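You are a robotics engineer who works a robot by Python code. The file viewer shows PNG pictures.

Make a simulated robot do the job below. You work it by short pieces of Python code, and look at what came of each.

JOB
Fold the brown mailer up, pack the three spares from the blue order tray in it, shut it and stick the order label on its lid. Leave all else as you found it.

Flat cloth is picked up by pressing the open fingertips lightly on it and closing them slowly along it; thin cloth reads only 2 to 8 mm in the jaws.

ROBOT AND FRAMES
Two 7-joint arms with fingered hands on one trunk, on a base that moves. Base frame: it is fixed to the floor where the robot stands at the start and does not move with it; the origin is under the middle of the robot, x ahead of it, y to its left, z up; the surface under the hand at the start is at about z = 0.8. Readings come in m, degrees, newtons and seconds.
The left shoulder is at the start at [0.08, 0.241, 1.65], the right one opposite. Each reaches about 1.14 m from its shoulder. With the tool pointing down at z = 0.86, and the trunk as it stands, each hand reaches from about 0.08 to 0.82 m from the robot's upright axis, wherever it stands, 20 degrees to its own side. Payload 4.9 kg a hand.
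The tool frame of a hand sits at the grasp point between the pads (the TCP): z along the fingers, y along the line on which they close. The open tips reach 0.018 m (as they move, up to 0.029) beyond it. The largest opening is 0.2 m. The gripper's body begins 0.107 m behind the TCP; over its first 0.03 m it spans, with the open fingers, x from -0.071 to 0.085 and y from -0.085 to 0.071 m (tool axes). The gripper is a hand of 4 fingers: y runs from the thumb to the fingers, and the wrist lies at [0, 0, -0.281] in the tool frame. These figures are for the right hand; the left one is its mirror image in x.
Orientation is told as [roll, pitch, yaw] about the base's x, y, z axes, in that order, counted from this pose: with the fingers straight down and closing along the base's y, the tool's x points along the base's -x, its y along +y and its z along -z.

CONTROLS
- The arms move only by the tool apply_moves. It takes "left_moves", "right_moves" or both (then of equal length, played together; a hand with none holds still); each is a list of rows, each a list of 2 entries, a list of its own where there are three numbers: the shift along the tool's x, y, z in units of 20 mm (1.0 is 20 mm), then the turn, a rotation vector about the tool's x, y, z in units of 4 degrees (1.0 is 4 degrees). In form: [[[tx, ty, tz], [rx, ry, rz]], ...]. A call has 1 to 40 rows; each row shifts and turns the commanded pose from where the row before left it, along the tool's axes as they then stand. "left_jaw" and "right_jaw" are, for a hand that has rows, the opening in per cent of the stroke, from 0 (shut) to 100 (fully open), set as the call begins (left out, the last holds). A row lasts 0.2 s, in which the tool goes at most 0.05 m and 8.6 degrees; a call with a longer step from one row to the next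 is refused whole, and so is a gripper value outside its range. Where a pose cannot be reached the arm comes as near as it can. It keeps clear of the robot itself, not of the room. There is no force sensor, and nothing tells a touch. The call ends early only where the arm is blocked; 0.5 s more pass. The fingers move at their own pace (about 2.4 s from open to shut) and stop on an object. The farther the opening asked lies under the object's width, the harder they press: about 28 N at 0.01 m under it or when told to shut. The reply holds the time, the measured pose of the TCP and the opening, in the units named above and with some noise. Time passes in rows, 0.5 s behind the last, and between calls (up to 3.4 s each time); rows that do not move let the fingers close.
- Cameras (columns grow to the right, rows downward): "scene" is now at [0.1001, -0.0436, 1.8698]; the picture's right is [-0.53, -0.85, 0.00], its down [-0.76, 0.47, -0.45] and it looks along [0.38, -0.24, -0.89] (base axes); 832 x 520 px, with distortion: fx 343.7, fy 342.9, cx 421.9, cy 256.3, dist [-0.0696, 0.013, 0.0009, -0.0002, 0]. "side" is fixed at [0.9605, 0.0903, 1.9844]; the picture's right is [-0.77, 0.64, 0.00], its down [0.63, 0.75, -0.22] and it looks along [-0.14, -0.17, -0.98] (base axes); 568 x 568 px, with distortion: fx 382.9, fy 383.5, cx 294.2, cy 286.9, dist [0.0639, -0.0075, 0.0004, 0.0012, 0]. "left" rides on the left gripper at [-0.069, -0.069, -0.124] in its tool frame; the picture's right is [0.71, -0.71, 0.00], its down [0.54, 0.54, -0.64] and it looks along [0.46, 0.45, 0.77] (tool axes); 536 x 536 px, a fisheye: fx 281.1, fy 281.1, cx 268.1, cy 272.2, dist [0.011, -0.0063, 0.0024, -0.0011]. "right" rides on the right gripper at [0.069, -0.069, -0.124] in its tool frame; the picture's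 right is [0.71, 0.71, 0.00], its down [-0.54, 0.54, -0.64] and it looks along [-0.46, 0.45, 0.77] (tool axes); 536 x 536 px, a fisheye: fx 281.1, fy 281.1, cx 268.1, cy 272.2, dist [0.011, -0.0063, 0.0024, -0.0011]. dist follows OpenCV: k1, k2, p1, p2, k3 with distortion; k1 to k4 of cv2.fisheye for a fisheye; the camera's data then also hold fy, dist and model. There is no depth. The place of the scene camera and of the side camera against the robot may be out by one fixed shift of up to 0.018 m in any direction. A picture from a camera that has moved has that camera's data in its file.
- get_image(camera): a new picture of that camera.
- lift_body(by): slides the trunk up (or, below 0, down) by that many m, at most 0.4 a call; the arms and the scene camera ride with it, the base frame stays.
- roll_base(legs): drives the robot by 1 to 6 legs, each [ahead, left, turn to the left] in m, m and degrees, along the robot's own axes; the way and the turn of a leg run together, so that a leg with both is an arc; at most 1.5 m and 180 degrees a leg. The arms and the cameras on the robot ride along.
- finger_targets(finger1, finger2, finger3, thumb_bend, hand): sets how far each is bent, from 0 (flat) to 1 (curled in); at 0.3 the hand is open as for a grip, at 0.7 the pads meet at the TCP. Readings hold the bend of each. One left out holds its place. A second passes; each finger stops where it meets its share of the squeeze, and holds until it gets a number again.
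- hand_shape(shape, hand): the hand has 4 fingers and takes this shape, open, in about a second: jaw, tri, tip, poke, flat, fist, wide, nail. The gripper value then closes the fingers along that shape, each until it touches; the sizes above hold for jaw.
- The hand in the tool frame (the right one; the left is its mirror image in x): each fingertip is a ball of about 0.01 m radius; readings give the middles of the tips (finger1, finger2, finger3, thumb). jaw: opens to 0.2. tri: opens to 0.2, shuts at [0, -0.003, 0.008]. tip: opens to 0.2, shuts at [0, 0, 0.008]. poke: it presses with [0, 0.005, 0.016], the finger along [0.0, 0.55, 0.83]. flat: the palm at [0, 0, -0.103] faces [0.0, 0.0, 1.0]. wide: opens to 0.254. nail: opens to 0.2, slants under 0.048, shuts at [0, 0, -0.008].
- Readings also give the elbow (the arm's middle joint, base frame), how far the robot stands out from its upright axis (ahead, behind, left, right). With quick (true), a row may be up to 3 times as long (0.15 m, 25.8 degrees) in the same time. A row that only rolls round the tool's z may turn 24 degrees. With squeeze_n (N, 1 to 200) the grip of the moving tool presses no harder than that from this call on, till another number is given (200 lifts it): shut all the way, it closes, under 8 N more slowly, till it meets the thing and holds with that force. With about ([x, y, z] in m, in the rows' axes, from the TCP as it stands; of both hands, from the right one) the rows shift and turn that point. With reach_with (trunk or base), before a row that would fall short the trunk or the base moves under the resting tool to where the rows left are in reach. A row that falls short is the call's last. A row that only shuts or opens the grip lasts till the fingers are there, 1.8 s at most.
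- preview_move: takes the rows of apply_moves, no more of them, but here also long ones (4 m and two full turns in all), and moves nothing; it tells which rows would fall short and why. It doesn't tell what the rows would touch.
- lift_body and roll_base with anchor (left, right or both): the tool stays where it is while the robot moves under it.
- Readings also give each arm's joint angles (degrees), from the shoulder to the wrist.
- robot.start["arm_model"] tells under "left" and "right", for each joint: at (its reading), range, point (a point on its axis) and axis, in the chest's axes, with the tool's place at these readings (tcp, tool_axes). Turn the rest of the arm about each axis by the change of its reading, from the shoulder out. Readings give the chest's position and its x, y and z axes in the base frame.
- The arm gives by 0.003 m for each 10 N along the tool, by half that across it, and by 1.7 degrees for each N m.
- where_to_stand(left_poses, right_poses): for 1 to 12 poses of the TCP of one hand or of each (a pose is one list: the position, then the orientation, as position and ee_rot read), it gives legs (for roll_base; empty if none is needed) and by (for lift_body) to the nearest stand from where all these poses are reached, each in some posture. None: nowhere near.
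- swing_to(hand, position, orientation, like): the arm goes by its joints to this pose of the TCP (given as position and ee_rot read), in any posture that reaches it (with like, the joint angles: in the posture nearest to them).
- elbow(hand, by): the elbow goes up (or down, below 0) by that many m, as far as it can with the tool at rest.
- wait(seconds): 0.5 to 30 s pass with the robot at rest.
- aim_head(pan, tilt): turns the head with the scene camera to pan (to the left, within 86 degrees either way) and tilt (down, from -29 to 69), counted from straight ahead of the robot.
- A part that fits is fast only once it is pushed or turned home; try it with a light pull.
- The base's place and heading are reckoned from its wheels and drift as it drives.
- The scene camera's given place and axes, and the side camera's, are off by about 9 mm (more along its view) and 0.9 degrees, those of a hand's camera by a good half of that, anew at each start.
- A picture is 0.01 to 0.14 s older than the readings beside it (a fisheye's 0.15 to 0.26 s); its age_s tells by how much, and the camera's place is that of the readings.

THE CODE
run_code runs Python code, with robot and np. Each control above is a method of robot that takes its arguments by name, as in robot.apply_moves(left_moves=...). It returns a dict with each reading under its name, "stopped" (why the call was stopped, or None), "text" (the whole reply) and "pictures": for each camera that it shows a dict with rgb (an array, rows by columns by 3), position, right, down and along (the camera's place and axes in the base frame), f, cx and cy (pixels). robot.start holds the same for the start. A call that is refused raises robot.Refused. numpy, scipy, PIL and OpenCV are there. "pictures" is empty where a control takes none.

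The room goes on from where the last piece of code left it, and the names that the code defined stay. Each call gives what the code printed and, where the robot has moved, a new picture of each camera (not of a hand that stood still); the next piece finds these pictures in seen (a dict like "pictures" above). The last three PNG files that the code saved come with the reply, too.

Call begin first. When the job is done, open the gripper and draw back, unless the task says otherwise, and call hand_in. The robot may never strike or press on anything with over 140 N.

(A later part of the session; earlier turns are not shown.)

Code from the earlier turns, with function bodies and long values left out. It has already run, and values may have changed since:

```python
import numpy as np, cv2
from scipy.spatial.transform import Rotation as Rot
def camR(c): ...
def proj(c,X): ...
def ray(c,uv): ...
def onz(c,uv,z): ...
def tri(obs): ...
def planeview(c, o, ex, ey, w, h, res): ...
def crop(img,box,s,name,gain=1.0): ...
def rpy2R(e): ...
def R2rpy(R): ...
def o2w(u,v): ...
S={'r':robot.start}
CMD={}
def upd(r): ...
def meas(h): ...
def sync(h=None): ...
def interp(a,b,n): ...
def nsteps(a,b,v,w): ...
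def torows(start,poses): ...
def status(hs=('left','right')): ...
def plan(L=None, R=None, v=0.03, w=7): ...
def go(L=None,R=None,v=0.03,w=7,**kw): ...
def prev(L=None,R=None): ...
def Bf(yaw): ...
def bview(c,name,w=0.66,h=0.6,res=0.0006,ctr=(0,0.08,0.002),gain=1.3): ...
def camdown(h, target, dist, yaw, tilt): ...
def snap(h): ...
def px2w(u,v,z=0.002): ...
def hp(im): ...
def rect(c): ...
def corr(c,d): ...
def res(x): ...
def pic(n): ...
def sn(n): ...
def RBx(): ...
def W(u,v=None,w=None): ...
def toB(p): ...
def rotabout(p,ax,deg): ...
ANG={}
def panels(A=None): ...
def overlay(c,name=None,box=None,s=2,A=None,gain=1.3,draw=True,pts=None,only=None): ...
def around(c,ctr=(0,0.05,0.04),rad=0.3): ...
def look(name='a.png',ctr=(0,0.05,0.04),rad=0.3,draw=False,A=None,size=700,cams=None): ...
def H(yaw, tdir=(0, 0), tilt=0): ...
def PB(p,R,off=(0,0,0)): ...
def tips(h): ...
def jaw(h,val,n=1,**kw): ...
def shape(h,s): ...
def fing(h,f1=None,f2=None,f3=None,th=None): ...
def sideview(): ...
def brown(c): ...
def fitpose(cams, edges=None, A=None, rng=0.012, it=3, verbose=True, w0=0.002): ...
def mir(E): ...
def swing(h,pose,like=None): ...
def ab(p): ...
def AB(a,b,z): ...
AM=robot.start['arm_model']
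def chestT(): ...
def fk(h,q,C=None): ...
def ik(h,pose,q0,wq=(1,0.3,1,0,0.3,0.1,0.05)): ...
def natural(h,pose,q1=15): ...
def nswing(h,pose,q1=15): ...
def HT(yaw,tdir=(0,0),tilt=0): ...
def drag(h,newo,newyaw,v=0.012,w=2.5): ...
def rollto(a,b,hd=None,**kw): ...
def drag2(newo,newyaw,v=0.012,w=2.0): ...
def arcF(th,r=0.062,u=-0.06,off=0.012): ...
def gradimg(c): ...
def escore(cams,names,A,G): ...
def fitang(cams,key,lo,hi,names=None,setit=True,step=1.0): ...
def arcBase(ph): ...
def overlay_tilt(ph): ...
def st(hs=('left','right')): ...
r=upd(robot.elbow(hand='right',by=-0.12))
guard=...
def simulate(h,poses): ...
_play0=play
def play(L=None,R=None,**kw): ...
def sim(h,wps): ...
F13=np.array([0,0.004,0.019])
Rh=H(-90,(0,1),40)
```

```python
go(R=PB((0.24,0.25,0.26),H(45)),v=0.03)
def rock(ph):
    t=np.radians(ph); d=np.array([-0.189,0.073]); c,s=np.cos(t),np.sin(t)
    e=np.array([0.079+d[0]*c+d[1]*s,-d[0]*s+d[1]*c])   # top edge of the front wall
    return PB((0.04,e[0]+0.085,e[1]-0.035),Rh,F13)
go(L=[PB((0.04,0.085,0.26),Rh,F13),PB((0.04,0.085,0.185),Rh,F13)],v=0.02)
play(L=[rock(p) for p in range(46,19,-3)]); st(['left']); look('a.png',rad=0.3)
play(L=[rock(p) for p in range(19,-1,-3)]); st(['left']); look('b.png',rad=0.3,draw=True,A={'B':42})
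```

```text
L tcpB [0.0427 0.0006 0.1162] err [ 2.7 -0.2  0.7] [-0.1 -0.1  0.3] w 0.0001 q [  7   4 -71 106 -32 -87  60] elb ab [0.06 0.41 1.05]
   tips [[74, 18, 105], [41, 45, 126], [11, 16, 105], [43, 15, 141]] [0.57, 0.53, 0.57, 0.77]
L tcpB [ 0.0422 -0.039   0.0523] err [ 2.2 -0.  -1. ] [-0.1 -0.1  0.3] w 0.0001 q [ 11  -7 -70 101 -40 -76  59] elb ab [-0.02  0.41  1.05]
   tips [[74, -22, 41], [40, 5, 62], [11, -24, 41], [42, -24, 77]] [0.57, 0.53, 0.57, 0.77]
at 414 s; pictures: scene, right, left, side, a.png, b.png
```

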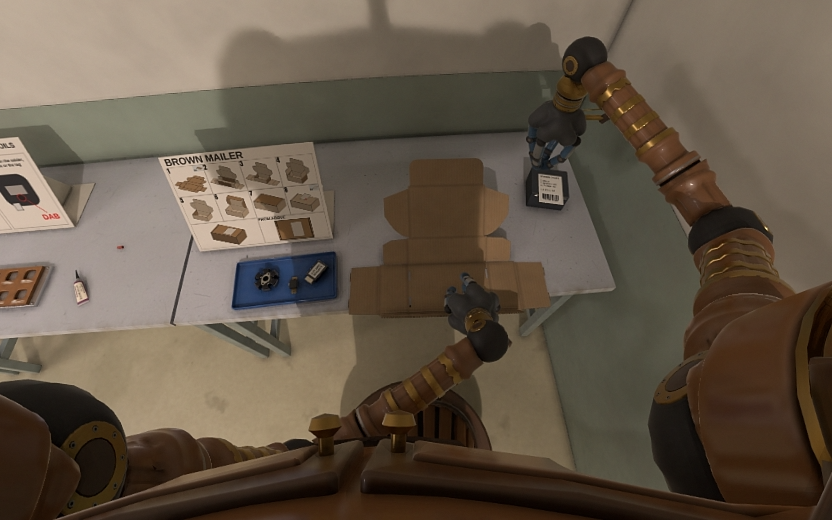

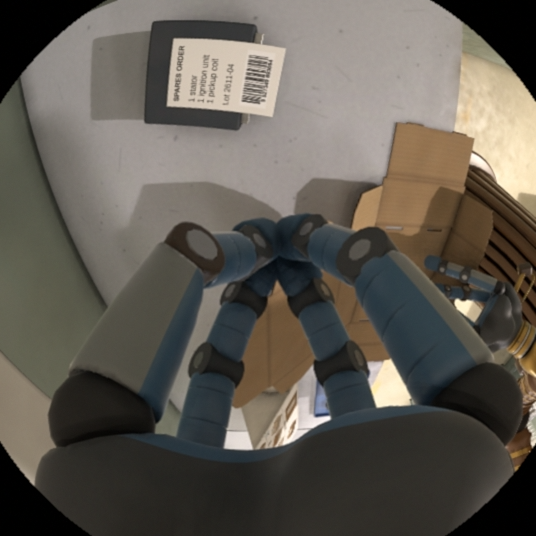

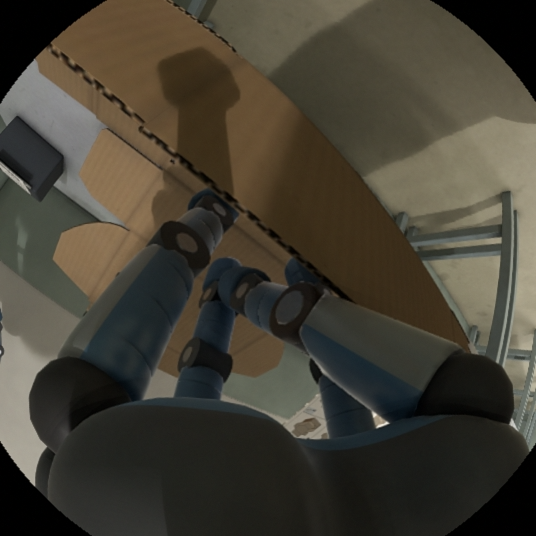

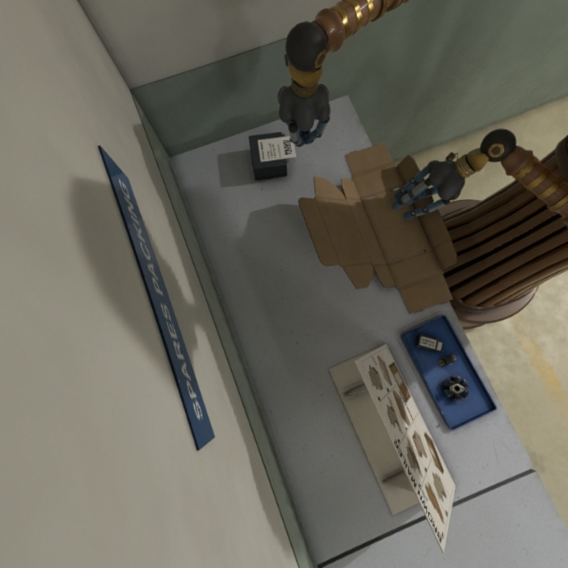

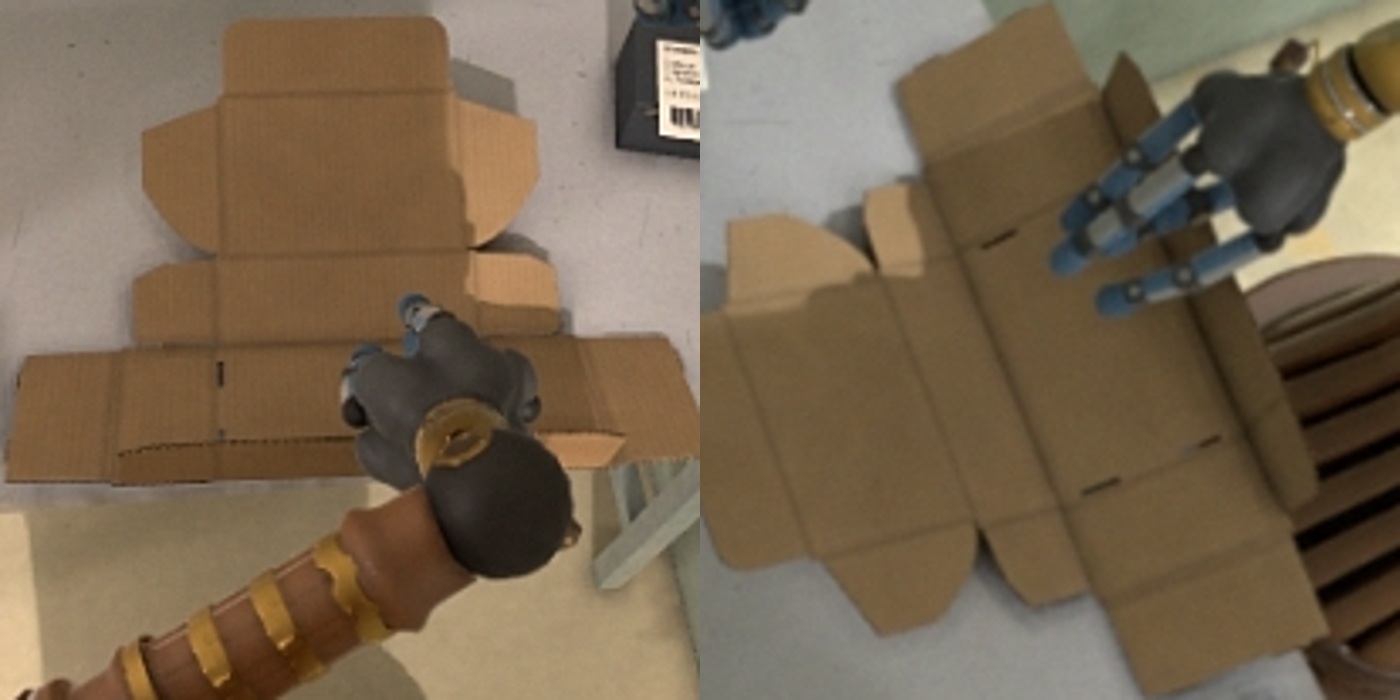

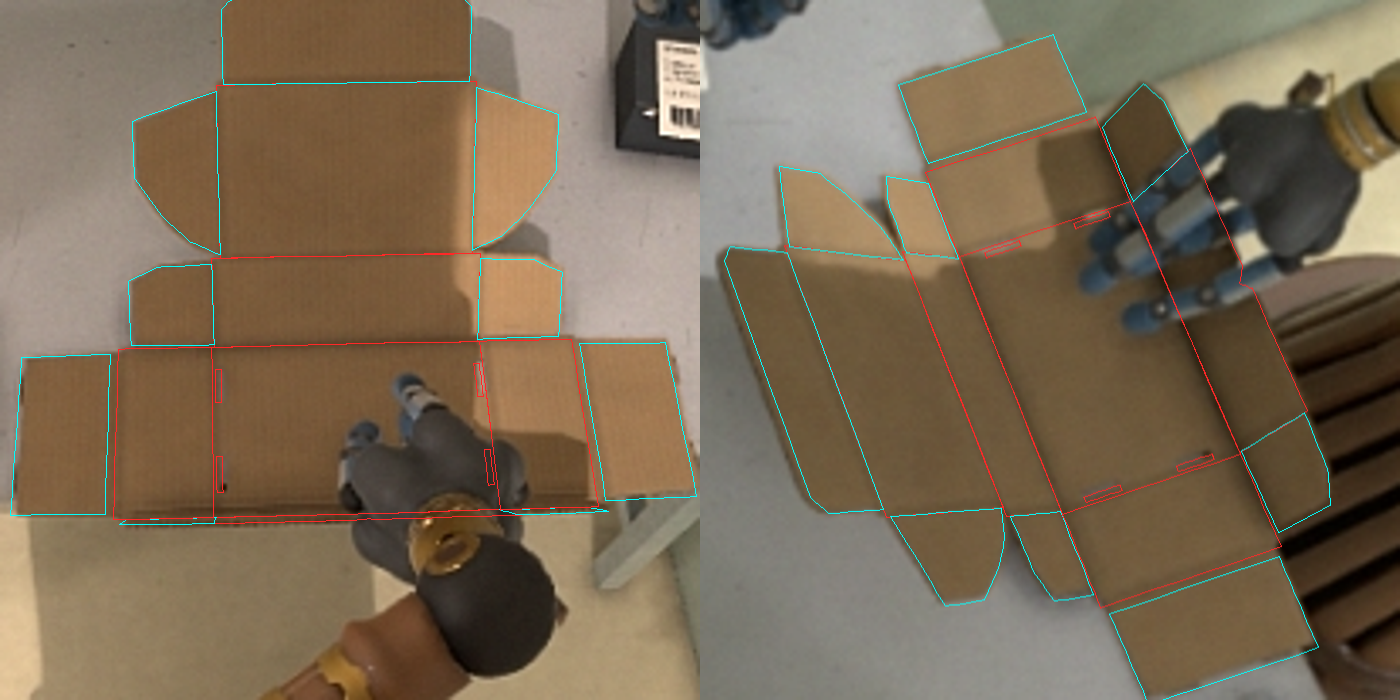

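```python
R15=H(-90,(0,1),15)
go(L=[PB((0.04,0.0,0.05),R15,F13),PB((0.04,0.0,0.02),R15,F13)],v=0.01,w=4)
for z in [0.014,0.011,0.008,0.005]:
    go(L=PB((0.04,0.0,z),R15,F13),v=0.004); print(z,np.round(tips('left')[:,2],4),np.round(toB(meas('left')[0])[2]-toB(CMD['left'][0])[2],4))
play(L=[PB((0.04,0.0,0.005),H(-90,(0,1),t),F13) for t in range(17,39,3)]); st()
cs=[pic('scene'),pic('side'),pic('right')]
fitang(cs,'B',25,60,['L','T','Dr','Dl','eBl','eBr']); fitang(cs,'F',25,80,['F','eFl','eFr']); look('b.png',rad=0.3,draw=True)
cr=cs[2]; overlay(cr,'c.png',s=1.6)
for px in [(143,120),(152,21),(254,22),(286,46),(275,116)]: print(px,np.round(toB(onz(cr,px,0.892)),3))
```

```text
0.014 [0.0157 0.023  0.0158 0.0491] 0.0015
0.011 [0.015  0.0226 0.0154 0.0486] 0.0039
0.008 [0.0155 0.0227 0.0152 0.0487] 0.0068
0.005 [0.0161 0.0224 0.0141 0.0484] 0.0095
L tcpB [ 0.0418 -0.018   0.0257] err [ 1.8 -3.1  8.2] [0.2 0.3 0.2] w 0.1954 q [ 14   0 -76  95 -34 -77  64] elb ab [0.02 0.41 1.05]
   tips [[73, -3, 15], [40, 27, 34], [8, -3, 15], [41, -2, 51]] [0.58, 0.53, 0.58, 0.75]
R tcpB [0.2414 0.2501 0.2597] err [ 1.4  0.1 -0.3] [ 0.1 -0.2  0.2] w 0.0 q [  53   60  -76   88   59 -101 -106] elb ab [ 0.24 -0.33  1.29]
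   tips [[248, 244, 250], [235, 243, 251], [235, 256, 250], [248, 256, 251]] [0.69, 0.7, 0.69, 0.7]
B [(40.0, 653.9)] med 372.5
F [(49.0, 254.7), (73.0, 164.8)] med 166.3
(143, 120) [0.303 0.382 0.092]
(152, 21) [0.408 0.363 0.092]
(254, 22) [0.394 0.266 0.092]
(286, 46) [0.369 0.236 0.092]
(275, 116) [0.297 0.246 0.092]
at 422 s; pictures: scene, left, side, b.png, c.png
```

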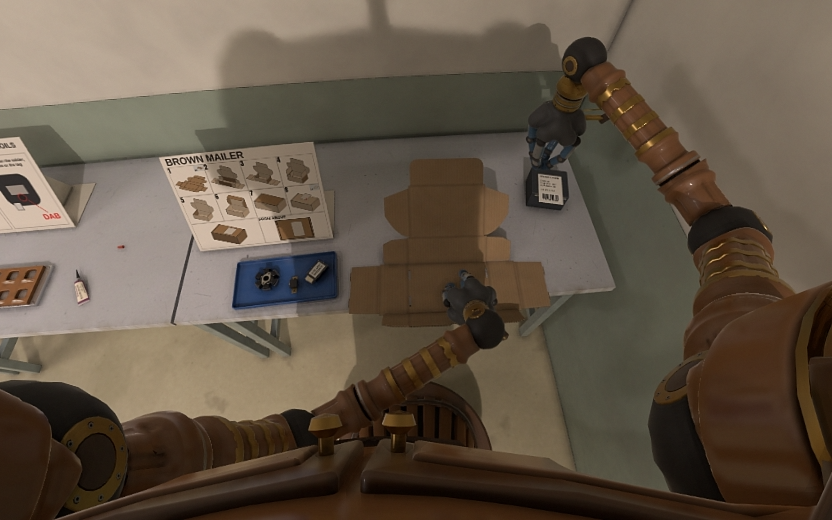

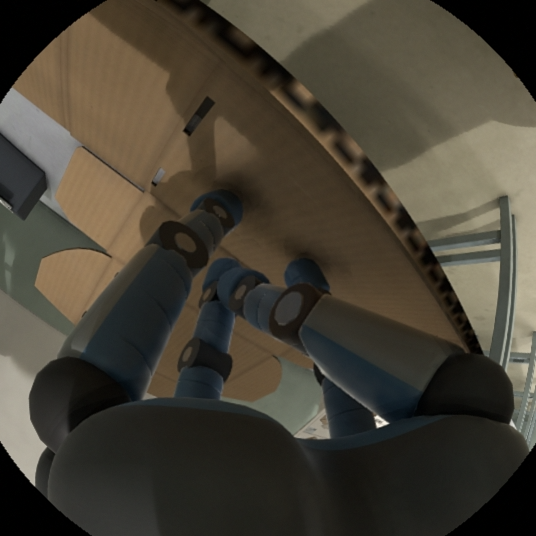

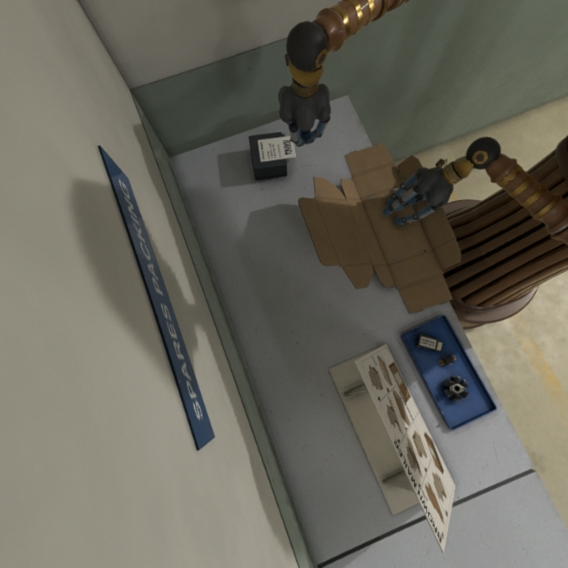

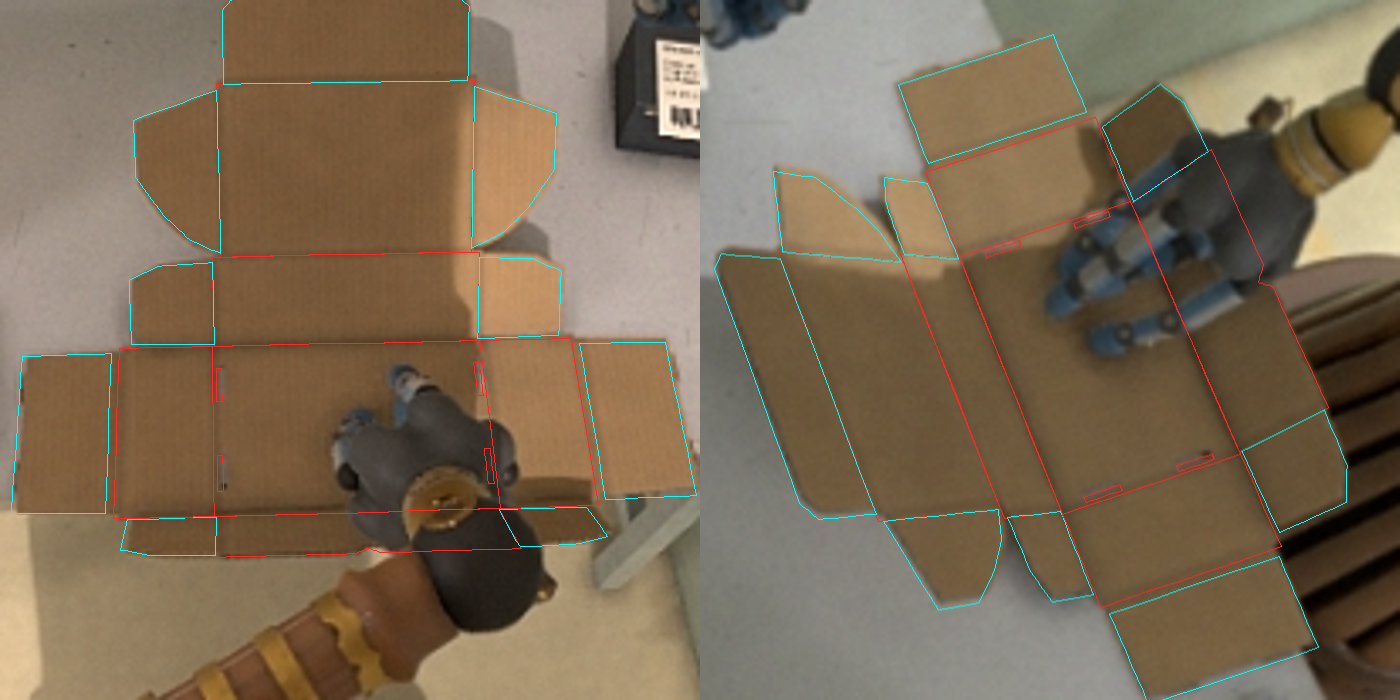

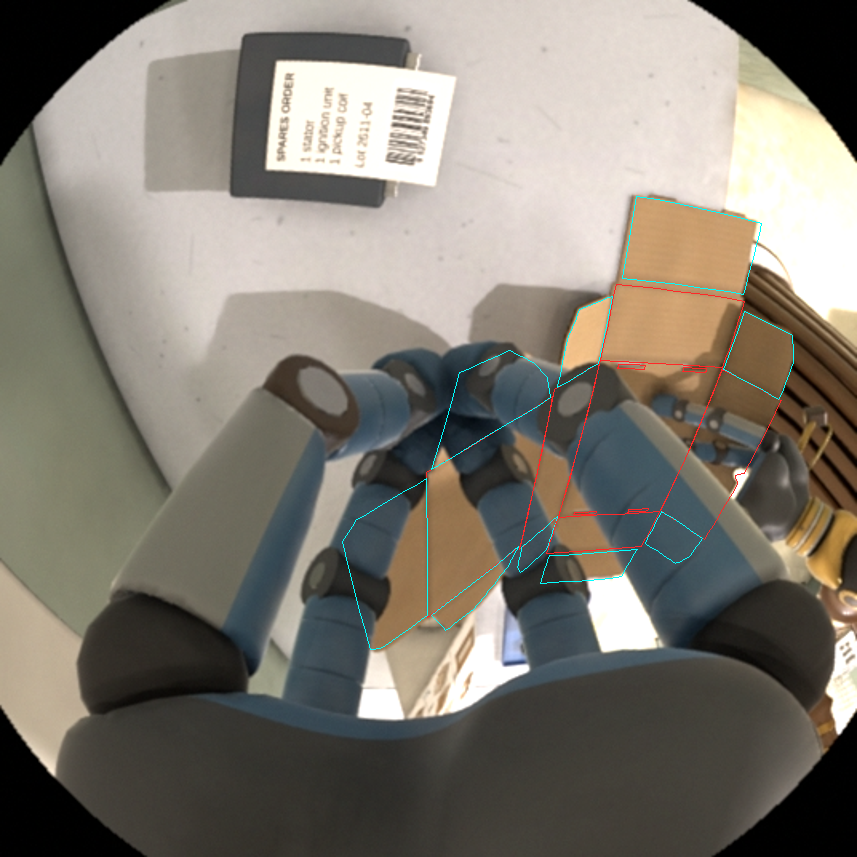

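```python
shape('right','poke'); fing('right',f2=0.0); upd(robot.wait(seconds=1)); print(S['r']['right_fingertips'])
F2r=np.array([0,0.141,-0.010])
def arcL(al,R=0.25,u=0.068):
    t=np.radians(al); return PB((u,0.079+R*np.cos(t),R*np.sin(t)),H(0,(0,1),max(0.01,(al-24)*0.3)),F2r)
app=[PB((0.16,0.30,0.28),H(0),F2r),PB((0.135,0.307,0.20),H(0),F2r),PB((0.125,0.307,0.125),H(0),F2r)]
sim('right',app+[arcL(a) for a in range(22,119,8)])
```

```text
[[0.0337, 0.0001, -0.0391], [-0.0006, 0.0774, -0.0089], [-0.0339, -0.0001, -0.0396], [-0.0001, -0.0001, 0.0084]]
[  52   60  -74   86   58 -102  -99] elb [ 0.25 -0.33  1.28] wr [ 0.64 -0.2   1.35] 0.0
[  49   61  -67   75   55 -102  -72] elb [ 0.27 -0.32  1.29] wr [ 0.68 -0.25  1.35] 0.0
[ 45  55 -70  66  50 -91 -74] elb [ 0.28 -0.28  1.25] wr [ 0.69 -0.22  1.24] 0.0
[ 43  51 -72  70  47 -89 -68] elb [ 0.27 -0.26  1.22] wr [ 0.67 -0.16  1.2 ] 0.0
[ 64  44 -79 106  40 -99 -60] elb [ 0.16 -0.31  1.18] wr [ 0.53 -0.15  1.29] 0.0
[  94   36  -99  133   30 -101  -62] elb [ 0.   -0.29  1.13] wr [ 0.35 -0.14  1.31] 0.0
[ 107   54 -129  145   21  -80  -49] elb [-0.09 -0.37  1.21] wr [ 0.22 -0.1   1.26] 0.0389
at 426 s; pictures: scene, right, left, side
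```

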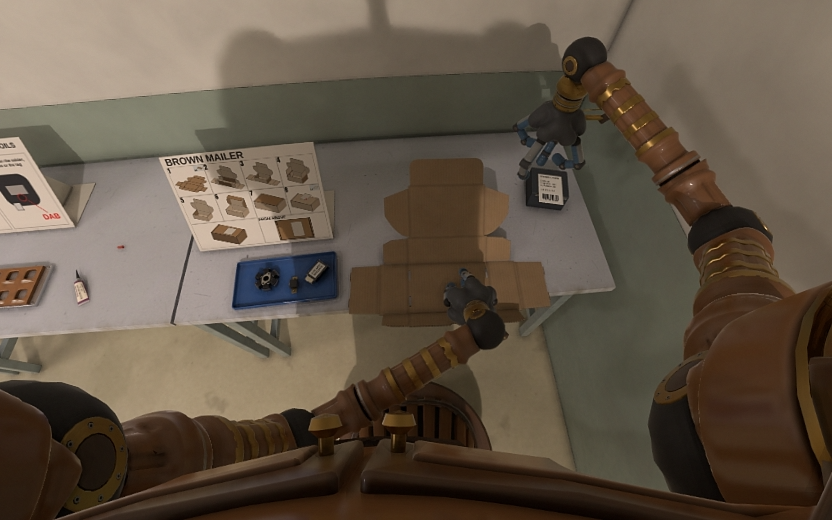

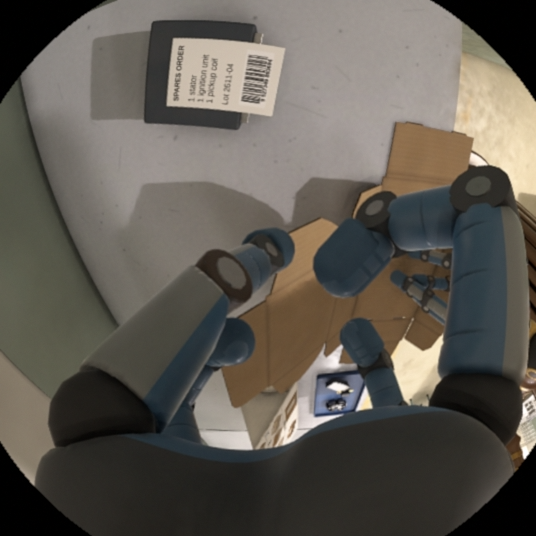

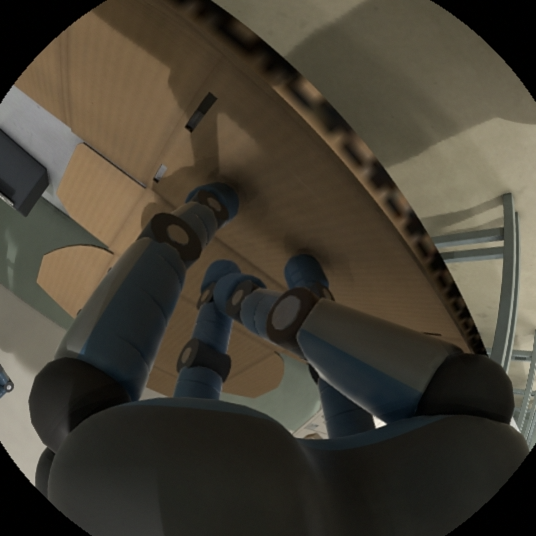

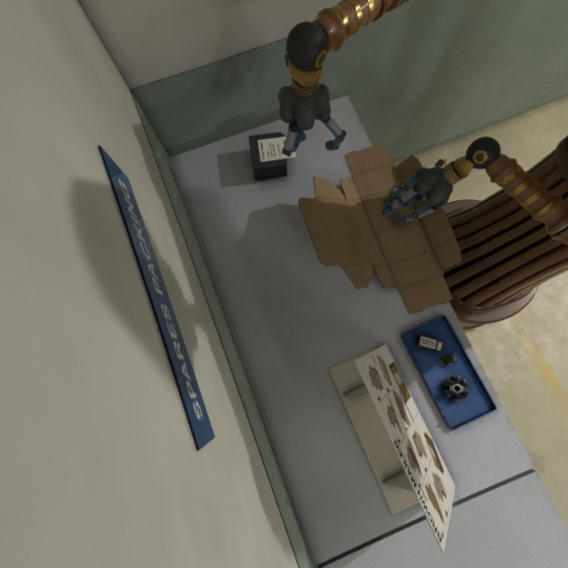

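```python
upd(robot.wait(seconds=2)); print(S['r']['right_fingertips'])
def arcL(al,R=0.25,u=0.066):
    t=np.radians(al); return PB((u,0.079+R*np.cos(t),R*np.sin(t)),H(np.clip((al-60)*0.8,0,45)),F2r)
go(R=PB((0.24,0.30,0.20),H(0)),v=0.03); r=upd(robot.elbow(hand='right',by=-0.10)); sync('right'); st(['right'])
app=[PB((0.13,0.307,0.20),H(0),F2r),PB((0.128,0.307,0.125),H(0),F2r)]
sim('right',app+[arcL(a) for a in range(22,119,8)])
go(R=app,v=0.02); st(['right']); look('a.png',rad=0.3,ctr=(0.1,0.15,0.1)); 
```

```text
[[0.0337, 0.0001, -0.0391], [-0.0002, 0.1098, -0.001], [-0.0339, -0.0001, -0.0396], [-0.0001, -0.0001, 0.0084]]
R tcpB [0.238  0.3012 0.2008] err [0. 0. 0.] [0. 0. 0.] w 0.0431 q [  19   38  -14   74   10 -111  -93] elb ab [ 0.29 -0.13  1.17]
   tips [[238, 267, 240], [98, 302, 211], [238, 335, 240], [238, 301, 192]] [0.75, 0.0, 0.75, 0.82]
[  21   40  -14   70    9 -108  -96] elb [ 0.29 -0.15  1.18] wr [ 0.68 -0.22  1.27] 0.0
[ 18  37 -15  62   9 -98 -94] elb [ 0.28 -0.13  1.17] wr [ 0.69 -0.19  1.18] 0.0
[  18   33  -15   76    8 -107  -91] elb [ 0.25 -0.12  1.14] wr [ 0.66 -0.16  1.23] 0.0
[  21   26  -16   96    8 -115  -93] elb [ 0.21 -0.12  1.11] wr [ 0.58 -0.15  1.3 ] 0.0318
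[  28   23  -24  108   12 -115 -108] elb [ 0.18 -0.12  1.1 ] wr [ 0.53 -0.14  1.33] 0.0691
[  37   16  -34  118   12 -115 -125] elb [ 0.13 -0.11  1.08] wr [ 0.47 -0.11  1.32] 0.0788
[  40   12  -37  121   10 -115 -131] elb [ 0.1  -0.1   1.07] wr [ 0.44 -0.1   1.3 ] 0.0747
R tcpB [0.2693 0.3057 0.1131] err [ 0.3 -1.3 -1.9] [-0.3 -0.3  0.2] w 0.0431 q [ 21  38 -15  62   9 -99 -96] elb ab [ 0.28 -0.14  1.17]
   tips [[269, 272, 152], [129, 306, 122], [269, 340, 153], [269, 306, 105]] [0.75, 0.0, 0.75, 0.82]
at 434 s; pictures: scene, right, side, a.png
```

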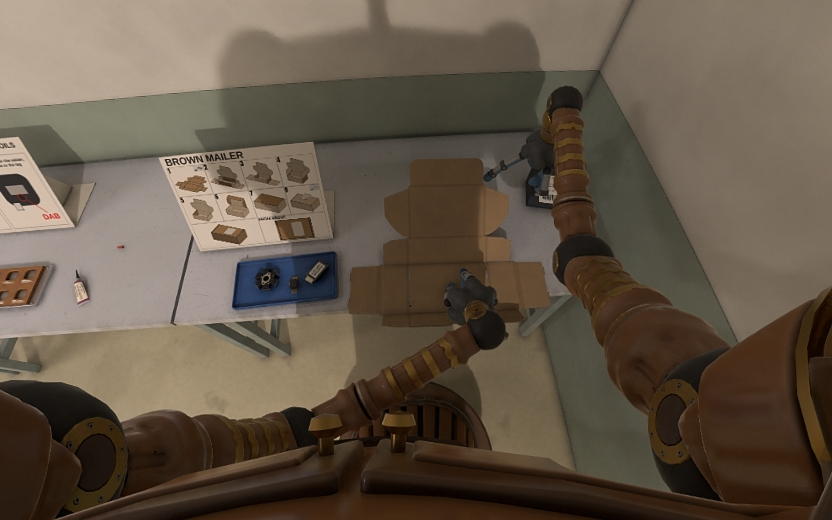

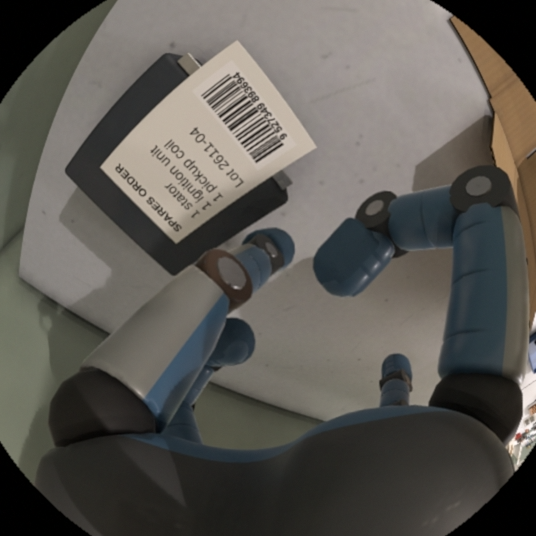

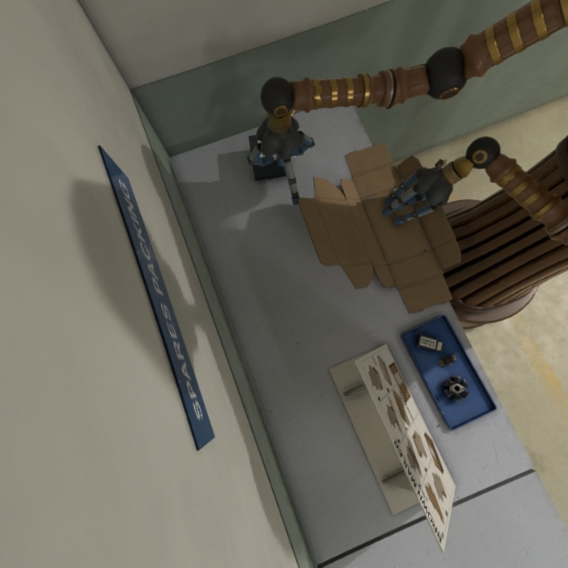

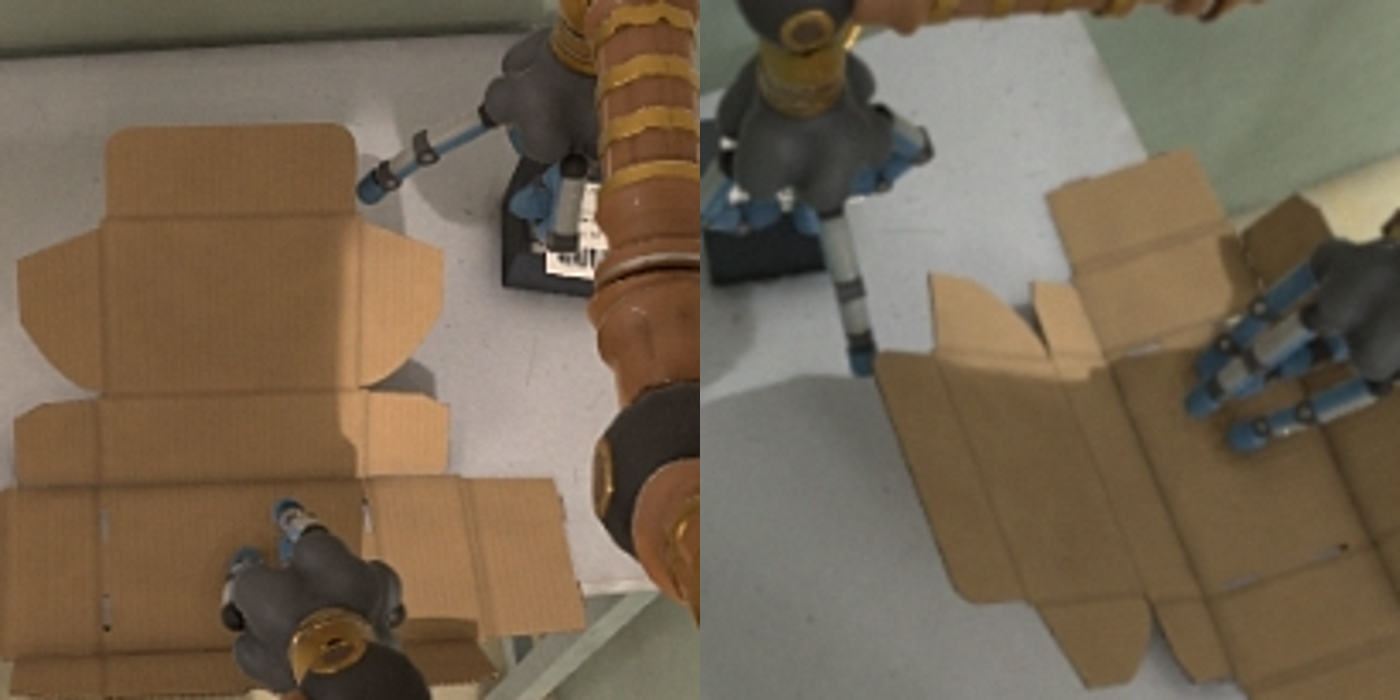

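```python
def arcL(al,R=0.24,u=0.066):
    t=np.radians(al); return PB((u,0.079+R*np.cos(t),R*np.sin(t)),H(np.clip((al-60)*0.7,0,40),(-0.3,1),np.clip((al-40)*0.25,0.01,14)),F2r)
go(R=[PB((0.085,0.30,0.115),H(0),F2r),arcL(25)],v=0.012)
prev(R=[arcL(a) for a in range(30,119,8)])
play(R=[arcL(a) for a in range(28,77,3)]); st(); look('a.png',rad=0.3,ctr=(0.05,0.1,0.1)); 
```

```text
every row is in reach
right fingertips at the last pose, as now bent (base frame): [[0.348, -0.255, 1.045], [0.342, -0.111, 1.01], [0.41, -0.233, 1.06], [0.39, -0.245, 1.007]]
L tcpB [ 0.0416 -0.017   0.0259] err [ 1.6 -2.2  8.4] [0.7 0.8 0. ] w 0.1954 q [ 13   0 -77  95 -34 -78  64] elb ab [0.03 0.41 1.05]
   tips [[73, -1, 14], [41, 29, 36], [9, -2, 14], [42, -1, 54]] [0.57, 0.52, 0.57, 0.76]
R tcpB [0.2062 0.1656 0.2197] err [ 2.3 -0.5 -1.2] [-0.1 -0.3  0.2] w 0.0431 q [  49   24  -47  109   22 -115  -92] elb ab [ 0.14 -0.17  1.1 ]
   tips [[214, 127, 253], [67, 139, 232], [201, 193, 264], [206, 167, 211]] [0.75, 0.0, 0.75, 0.82]
at 439 s; pictures: scene, right, left, side, a.png
```

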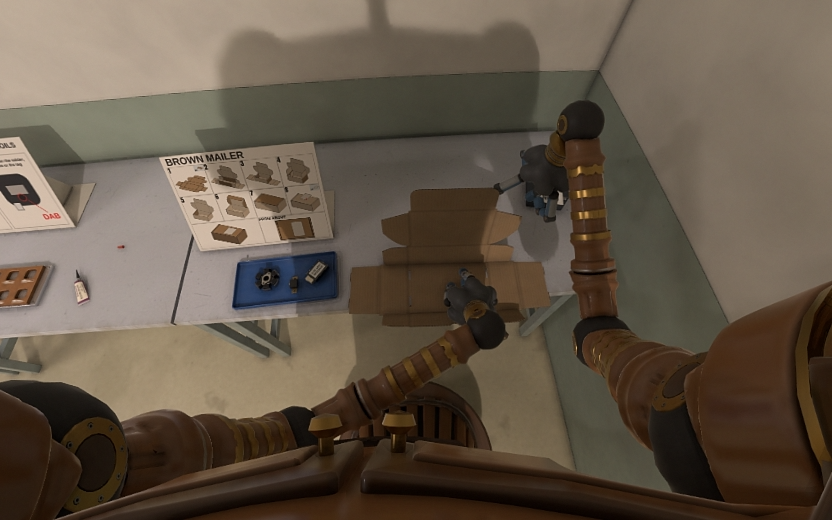

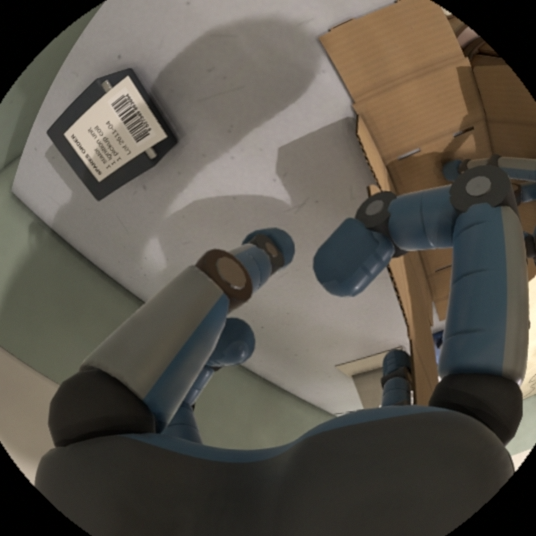

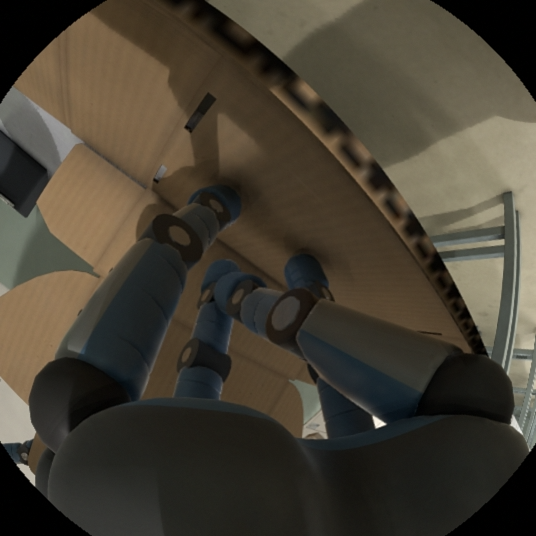

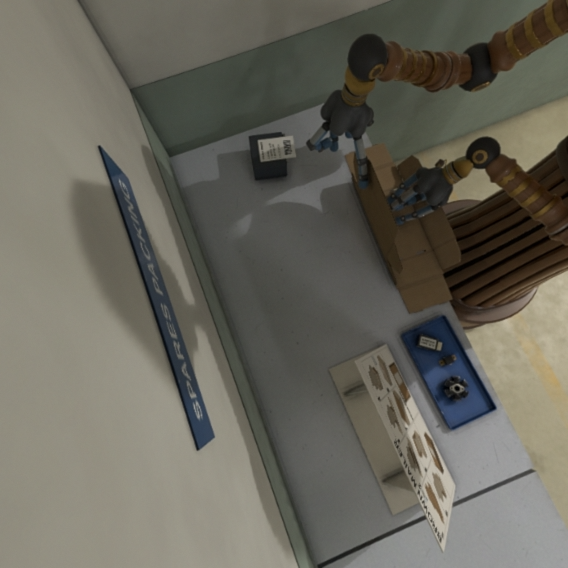

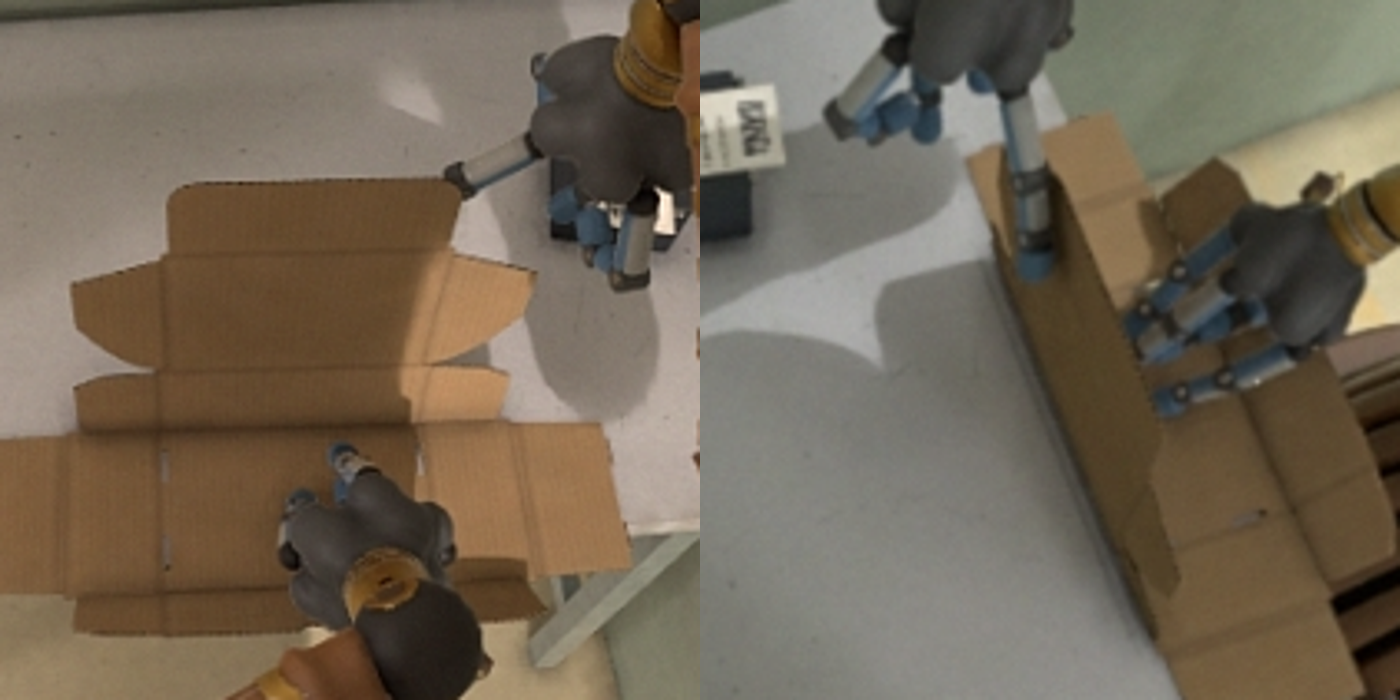

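```python
def fit2(cams,k1,r1,k2,r2,names,step=2):
    G=[gradimg(c) for c in cams]; best=[]
    for a in np.arange(r1[0],r1[1]+.1,step):
        for b in np.arange(r2[0],r2[1]+.1,step): best.append((escore(cams,names,{k1:a,k2:b},G),a,b))
    best.sort(reverse=True); print(k1,k2,[(round(float(s)),float(a),float(b)) for s,a,b in best[:4]]); ANG[k1],ANG[k2]=best[0][1:]
play(R=[arcL(a) for a in range(79,117,3)]); st()
cs=[pic('scene'),pic('side'),pic('right'),pic('left')]
fit2(cs,'B',(84,120),'L',(0,36),['L','T','Dr','Dl','eBl','eBr'],3)
look('a.png',rad=0.3,ctr=(0.05,0.05,0.1),draw=True)
play(R=[arcL(a) for a in range(111,45,-5)]); st(['right'])
cs=[pic('scene'),pic('side'),pic('right'),pic('left')]
fit2(cs,'B',(50,80),'L',(-4,12),['L','T','Dr','Dl','eBl','eBr'])
look('b.png',rad=0.3,ctr=(0.05,0.1,0.1),draw=True)
```

```text
L tcpB [ 0.0414 -0.0169  0.0259] err [ 1.4 -2.   8.4] [0.9 0.8 0.1] w 0.0 q [ 13   1 -77  95 -34 -78  64] elb ab [0.03 0.41 1.05]
   tips [[74, 0, 14], [41, 29, 36], [9, -2, 14], [42, -1, 54]] [0.57, 0.52, 0.57, 0.76]
R tcpB [0.178  0.0652 0.2191] err [ 1.9 -1.  -1.4] [-0.3 -0.1 -0. ] w 0.0431 q [  84   13  -79  128   19 -116 -121] elb ab [ 0.04 -0.14  1.06]
   tips [[201, 31, 250], [71, -28, 216], [160, 82, 265], [177, 67, 211]] [0.75, 0.0, 0.75, 0.82]
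B L [(618, 111.0, 6.0), (603, 114.0, 3.0), (572, 111.0, 12.0), (569, 114.0, 9.0)]
R tcpB [0.2087 0.2437 0.1589] err [ 1.7 -2.2 -2.7] [-0.2 -0.1  0.3] w 0.0431 q [  43   37  -52   85   30 -106  -76] elb ab [ 0.22 -0.21  1.16]
   tips [[209, 209, 197], [69, 244, 170], [209, 277, 199], [209, 244, 151]] [0.75, 0.0, 0.75, 0.82]
B L [(852, 72.0, 0.0), (848, 70.0, 2.0), (777, 70.0, -2.0), (755, 64.0, 8.0)]
at 446 s; pictures: scene, right, side, a.png, b.png
```

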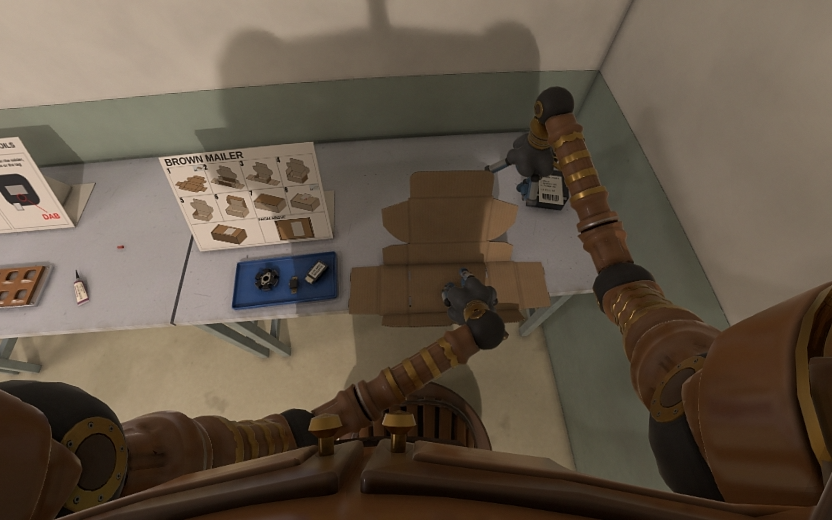

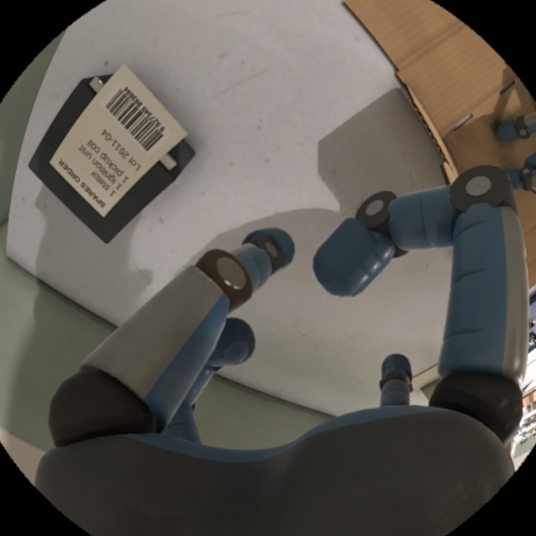

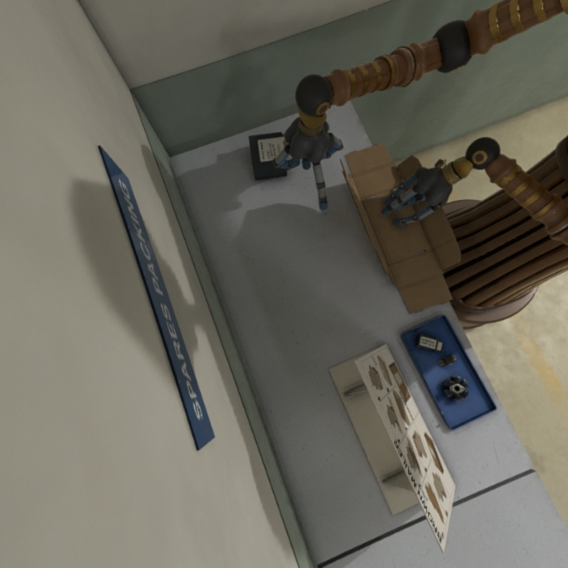

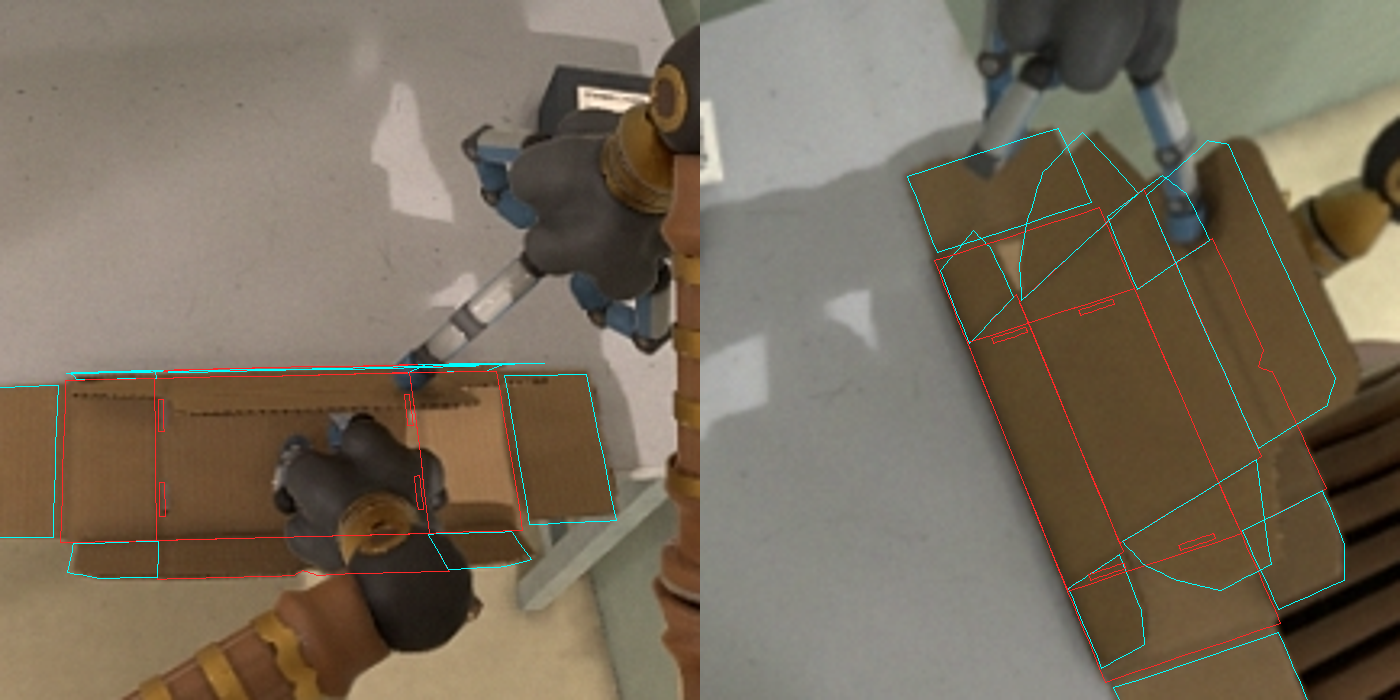

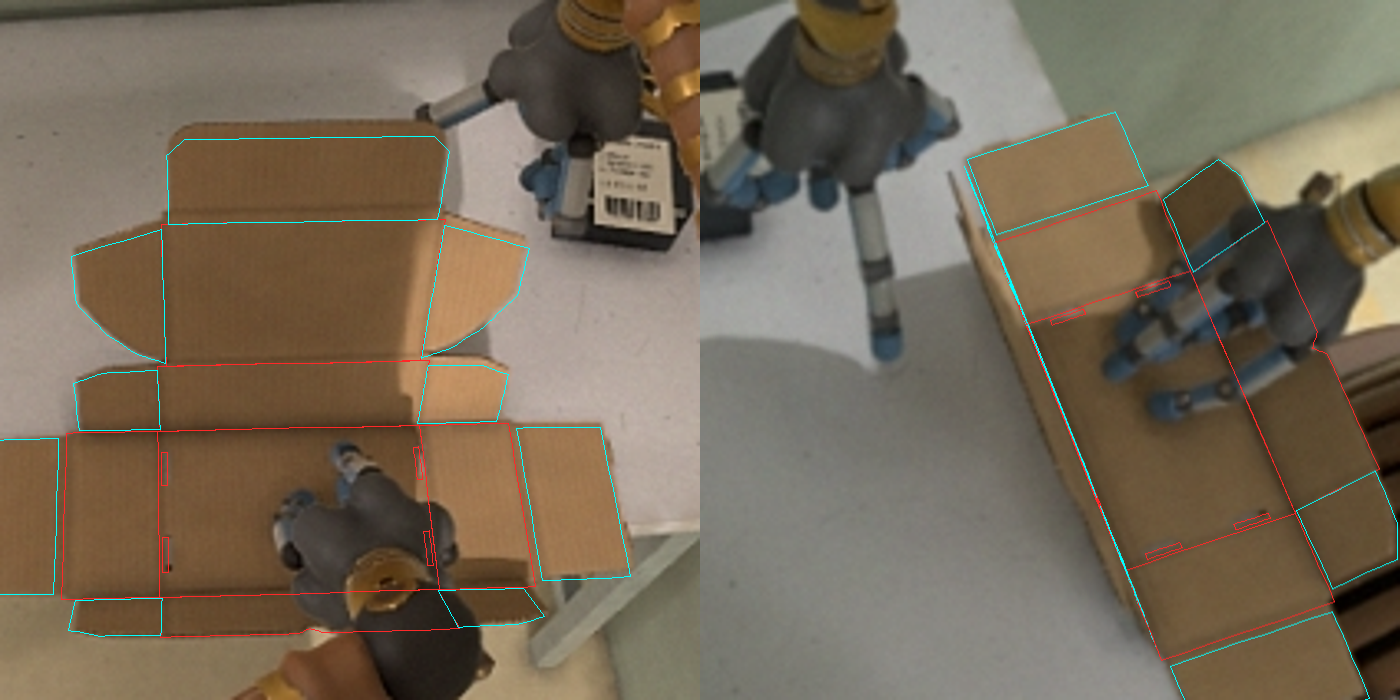

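```python
ANG['B']=69; ANG['L']=0
def arcB(th,r=0.06,u=0.055,off=0.012):
    t=np.radians(th); return np.array([u,0.079+r*np.cos(t)+off*np.sin(t),0.001+r*np.sin(t)-off*np.cos(t)])
go(R=[PB((0.065,0.22,0.12),H(20),F2r),PB((0.055,0.18,0.062),H(45),F2r),PB(arcB(60),H(45),F2r)],v=0.02); st(['right'])
for th in [75,85,95,103,110,116]:
    off=np.array(S['r']['right_fingertips'][1]); go(R=PB(arcB(th),H(45-max(0,th-90)*0.6),off),v=0.004,w=2)
    t=tips('right')[1]; d=t[1:]-np.array([0.079,0.001]); print(th,np.round(t,4),'angle',round(np.degrees(np.arctan2(d[1],d[0])+np.arcsin(0.012/np.linalg.norm(d))),1),S['r']['right_fingertips'][1],np.round(tips('left')[0],4))
st(); look('a.png',rad=0.3,ctr=(0.05,0.05,0.1),draw=True,A={'B':114})
```

```text
R tcpB [0.1585 0.2176 0.0346] err [ 3.7 -1.5 -2.4] [-0.1 -0.1 -0.1] w 0.0431 q [  45   34  -67   77   31  -92 -115] elb ab [ 0.2  -0.2   1.14]
   tips [[182, 194, 74], [59, 119, 45], [135, 242, 74], [158, 218, 26]] [0.75, 0.0, 0.75, 0.82]
75 [0.0584 0.1042 0.0528] angle 76.0 [-0.0002, 0.1393, -0.0089] [ 0.0735 -0.0003  0.0152]
85 [0.059  0.0935 0.058 ] angle 87.5 [0.0029, 0.1404, -0.0093] [ 0.0735 -0.0003  0.0152]
95 [0.0529 0.0878 0.0606] angle 93.0 [-0.0023, 0.1406, -0.0103] [0.0725 0.0001 0.0144]
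103 [0.0644 0.0725 0.0597] angle 108.0 [0.0051, 0.1391, -0.0099] [0.0727 0.0007 0.0153]
110 [0.0542 0.07   0.0611] angle 109.9 [0.0018, 0.1408, -0.011] [0.0755 0.0011 0.0153]
116 [0.0578 0.0691 0.057 ] angle 112.2 [-0.0032, 0.1373, -0.0091] [0.0741 0.0005 0.0157]
L tcpB [ 0.0418 -0.0154  0.0265] err [ 1.8 -0.6  9. ] [0.8 0.9 0. ] w 0.1956 q [ 13   1 -77  95 -34 -78  64] elb ab [0.04 0.41 1.05]
   tips [[74, 0, 16], [42, 30, 37], [9, 0, 15], [43, 1, 54]] [0.58, 0.52, 0.57, 0.76]
R tcpB [0.1794 0.1328 0.0474] err [ 2.6 -1.4 -1.8] [-0.1  0.2 -0.4] w 0.0431 q [  61   23  -71   94   22 -101 -105] elb ab [ 0.11 -0.18  1.09]
   tips [[196, 103, 87], [58, 69, 57], [163, 163, 87], [179, 133, 39]] [0.75, 0.11, 0.75, 0.82]
at 459 s; pictures: scene, right, side, a.png
```

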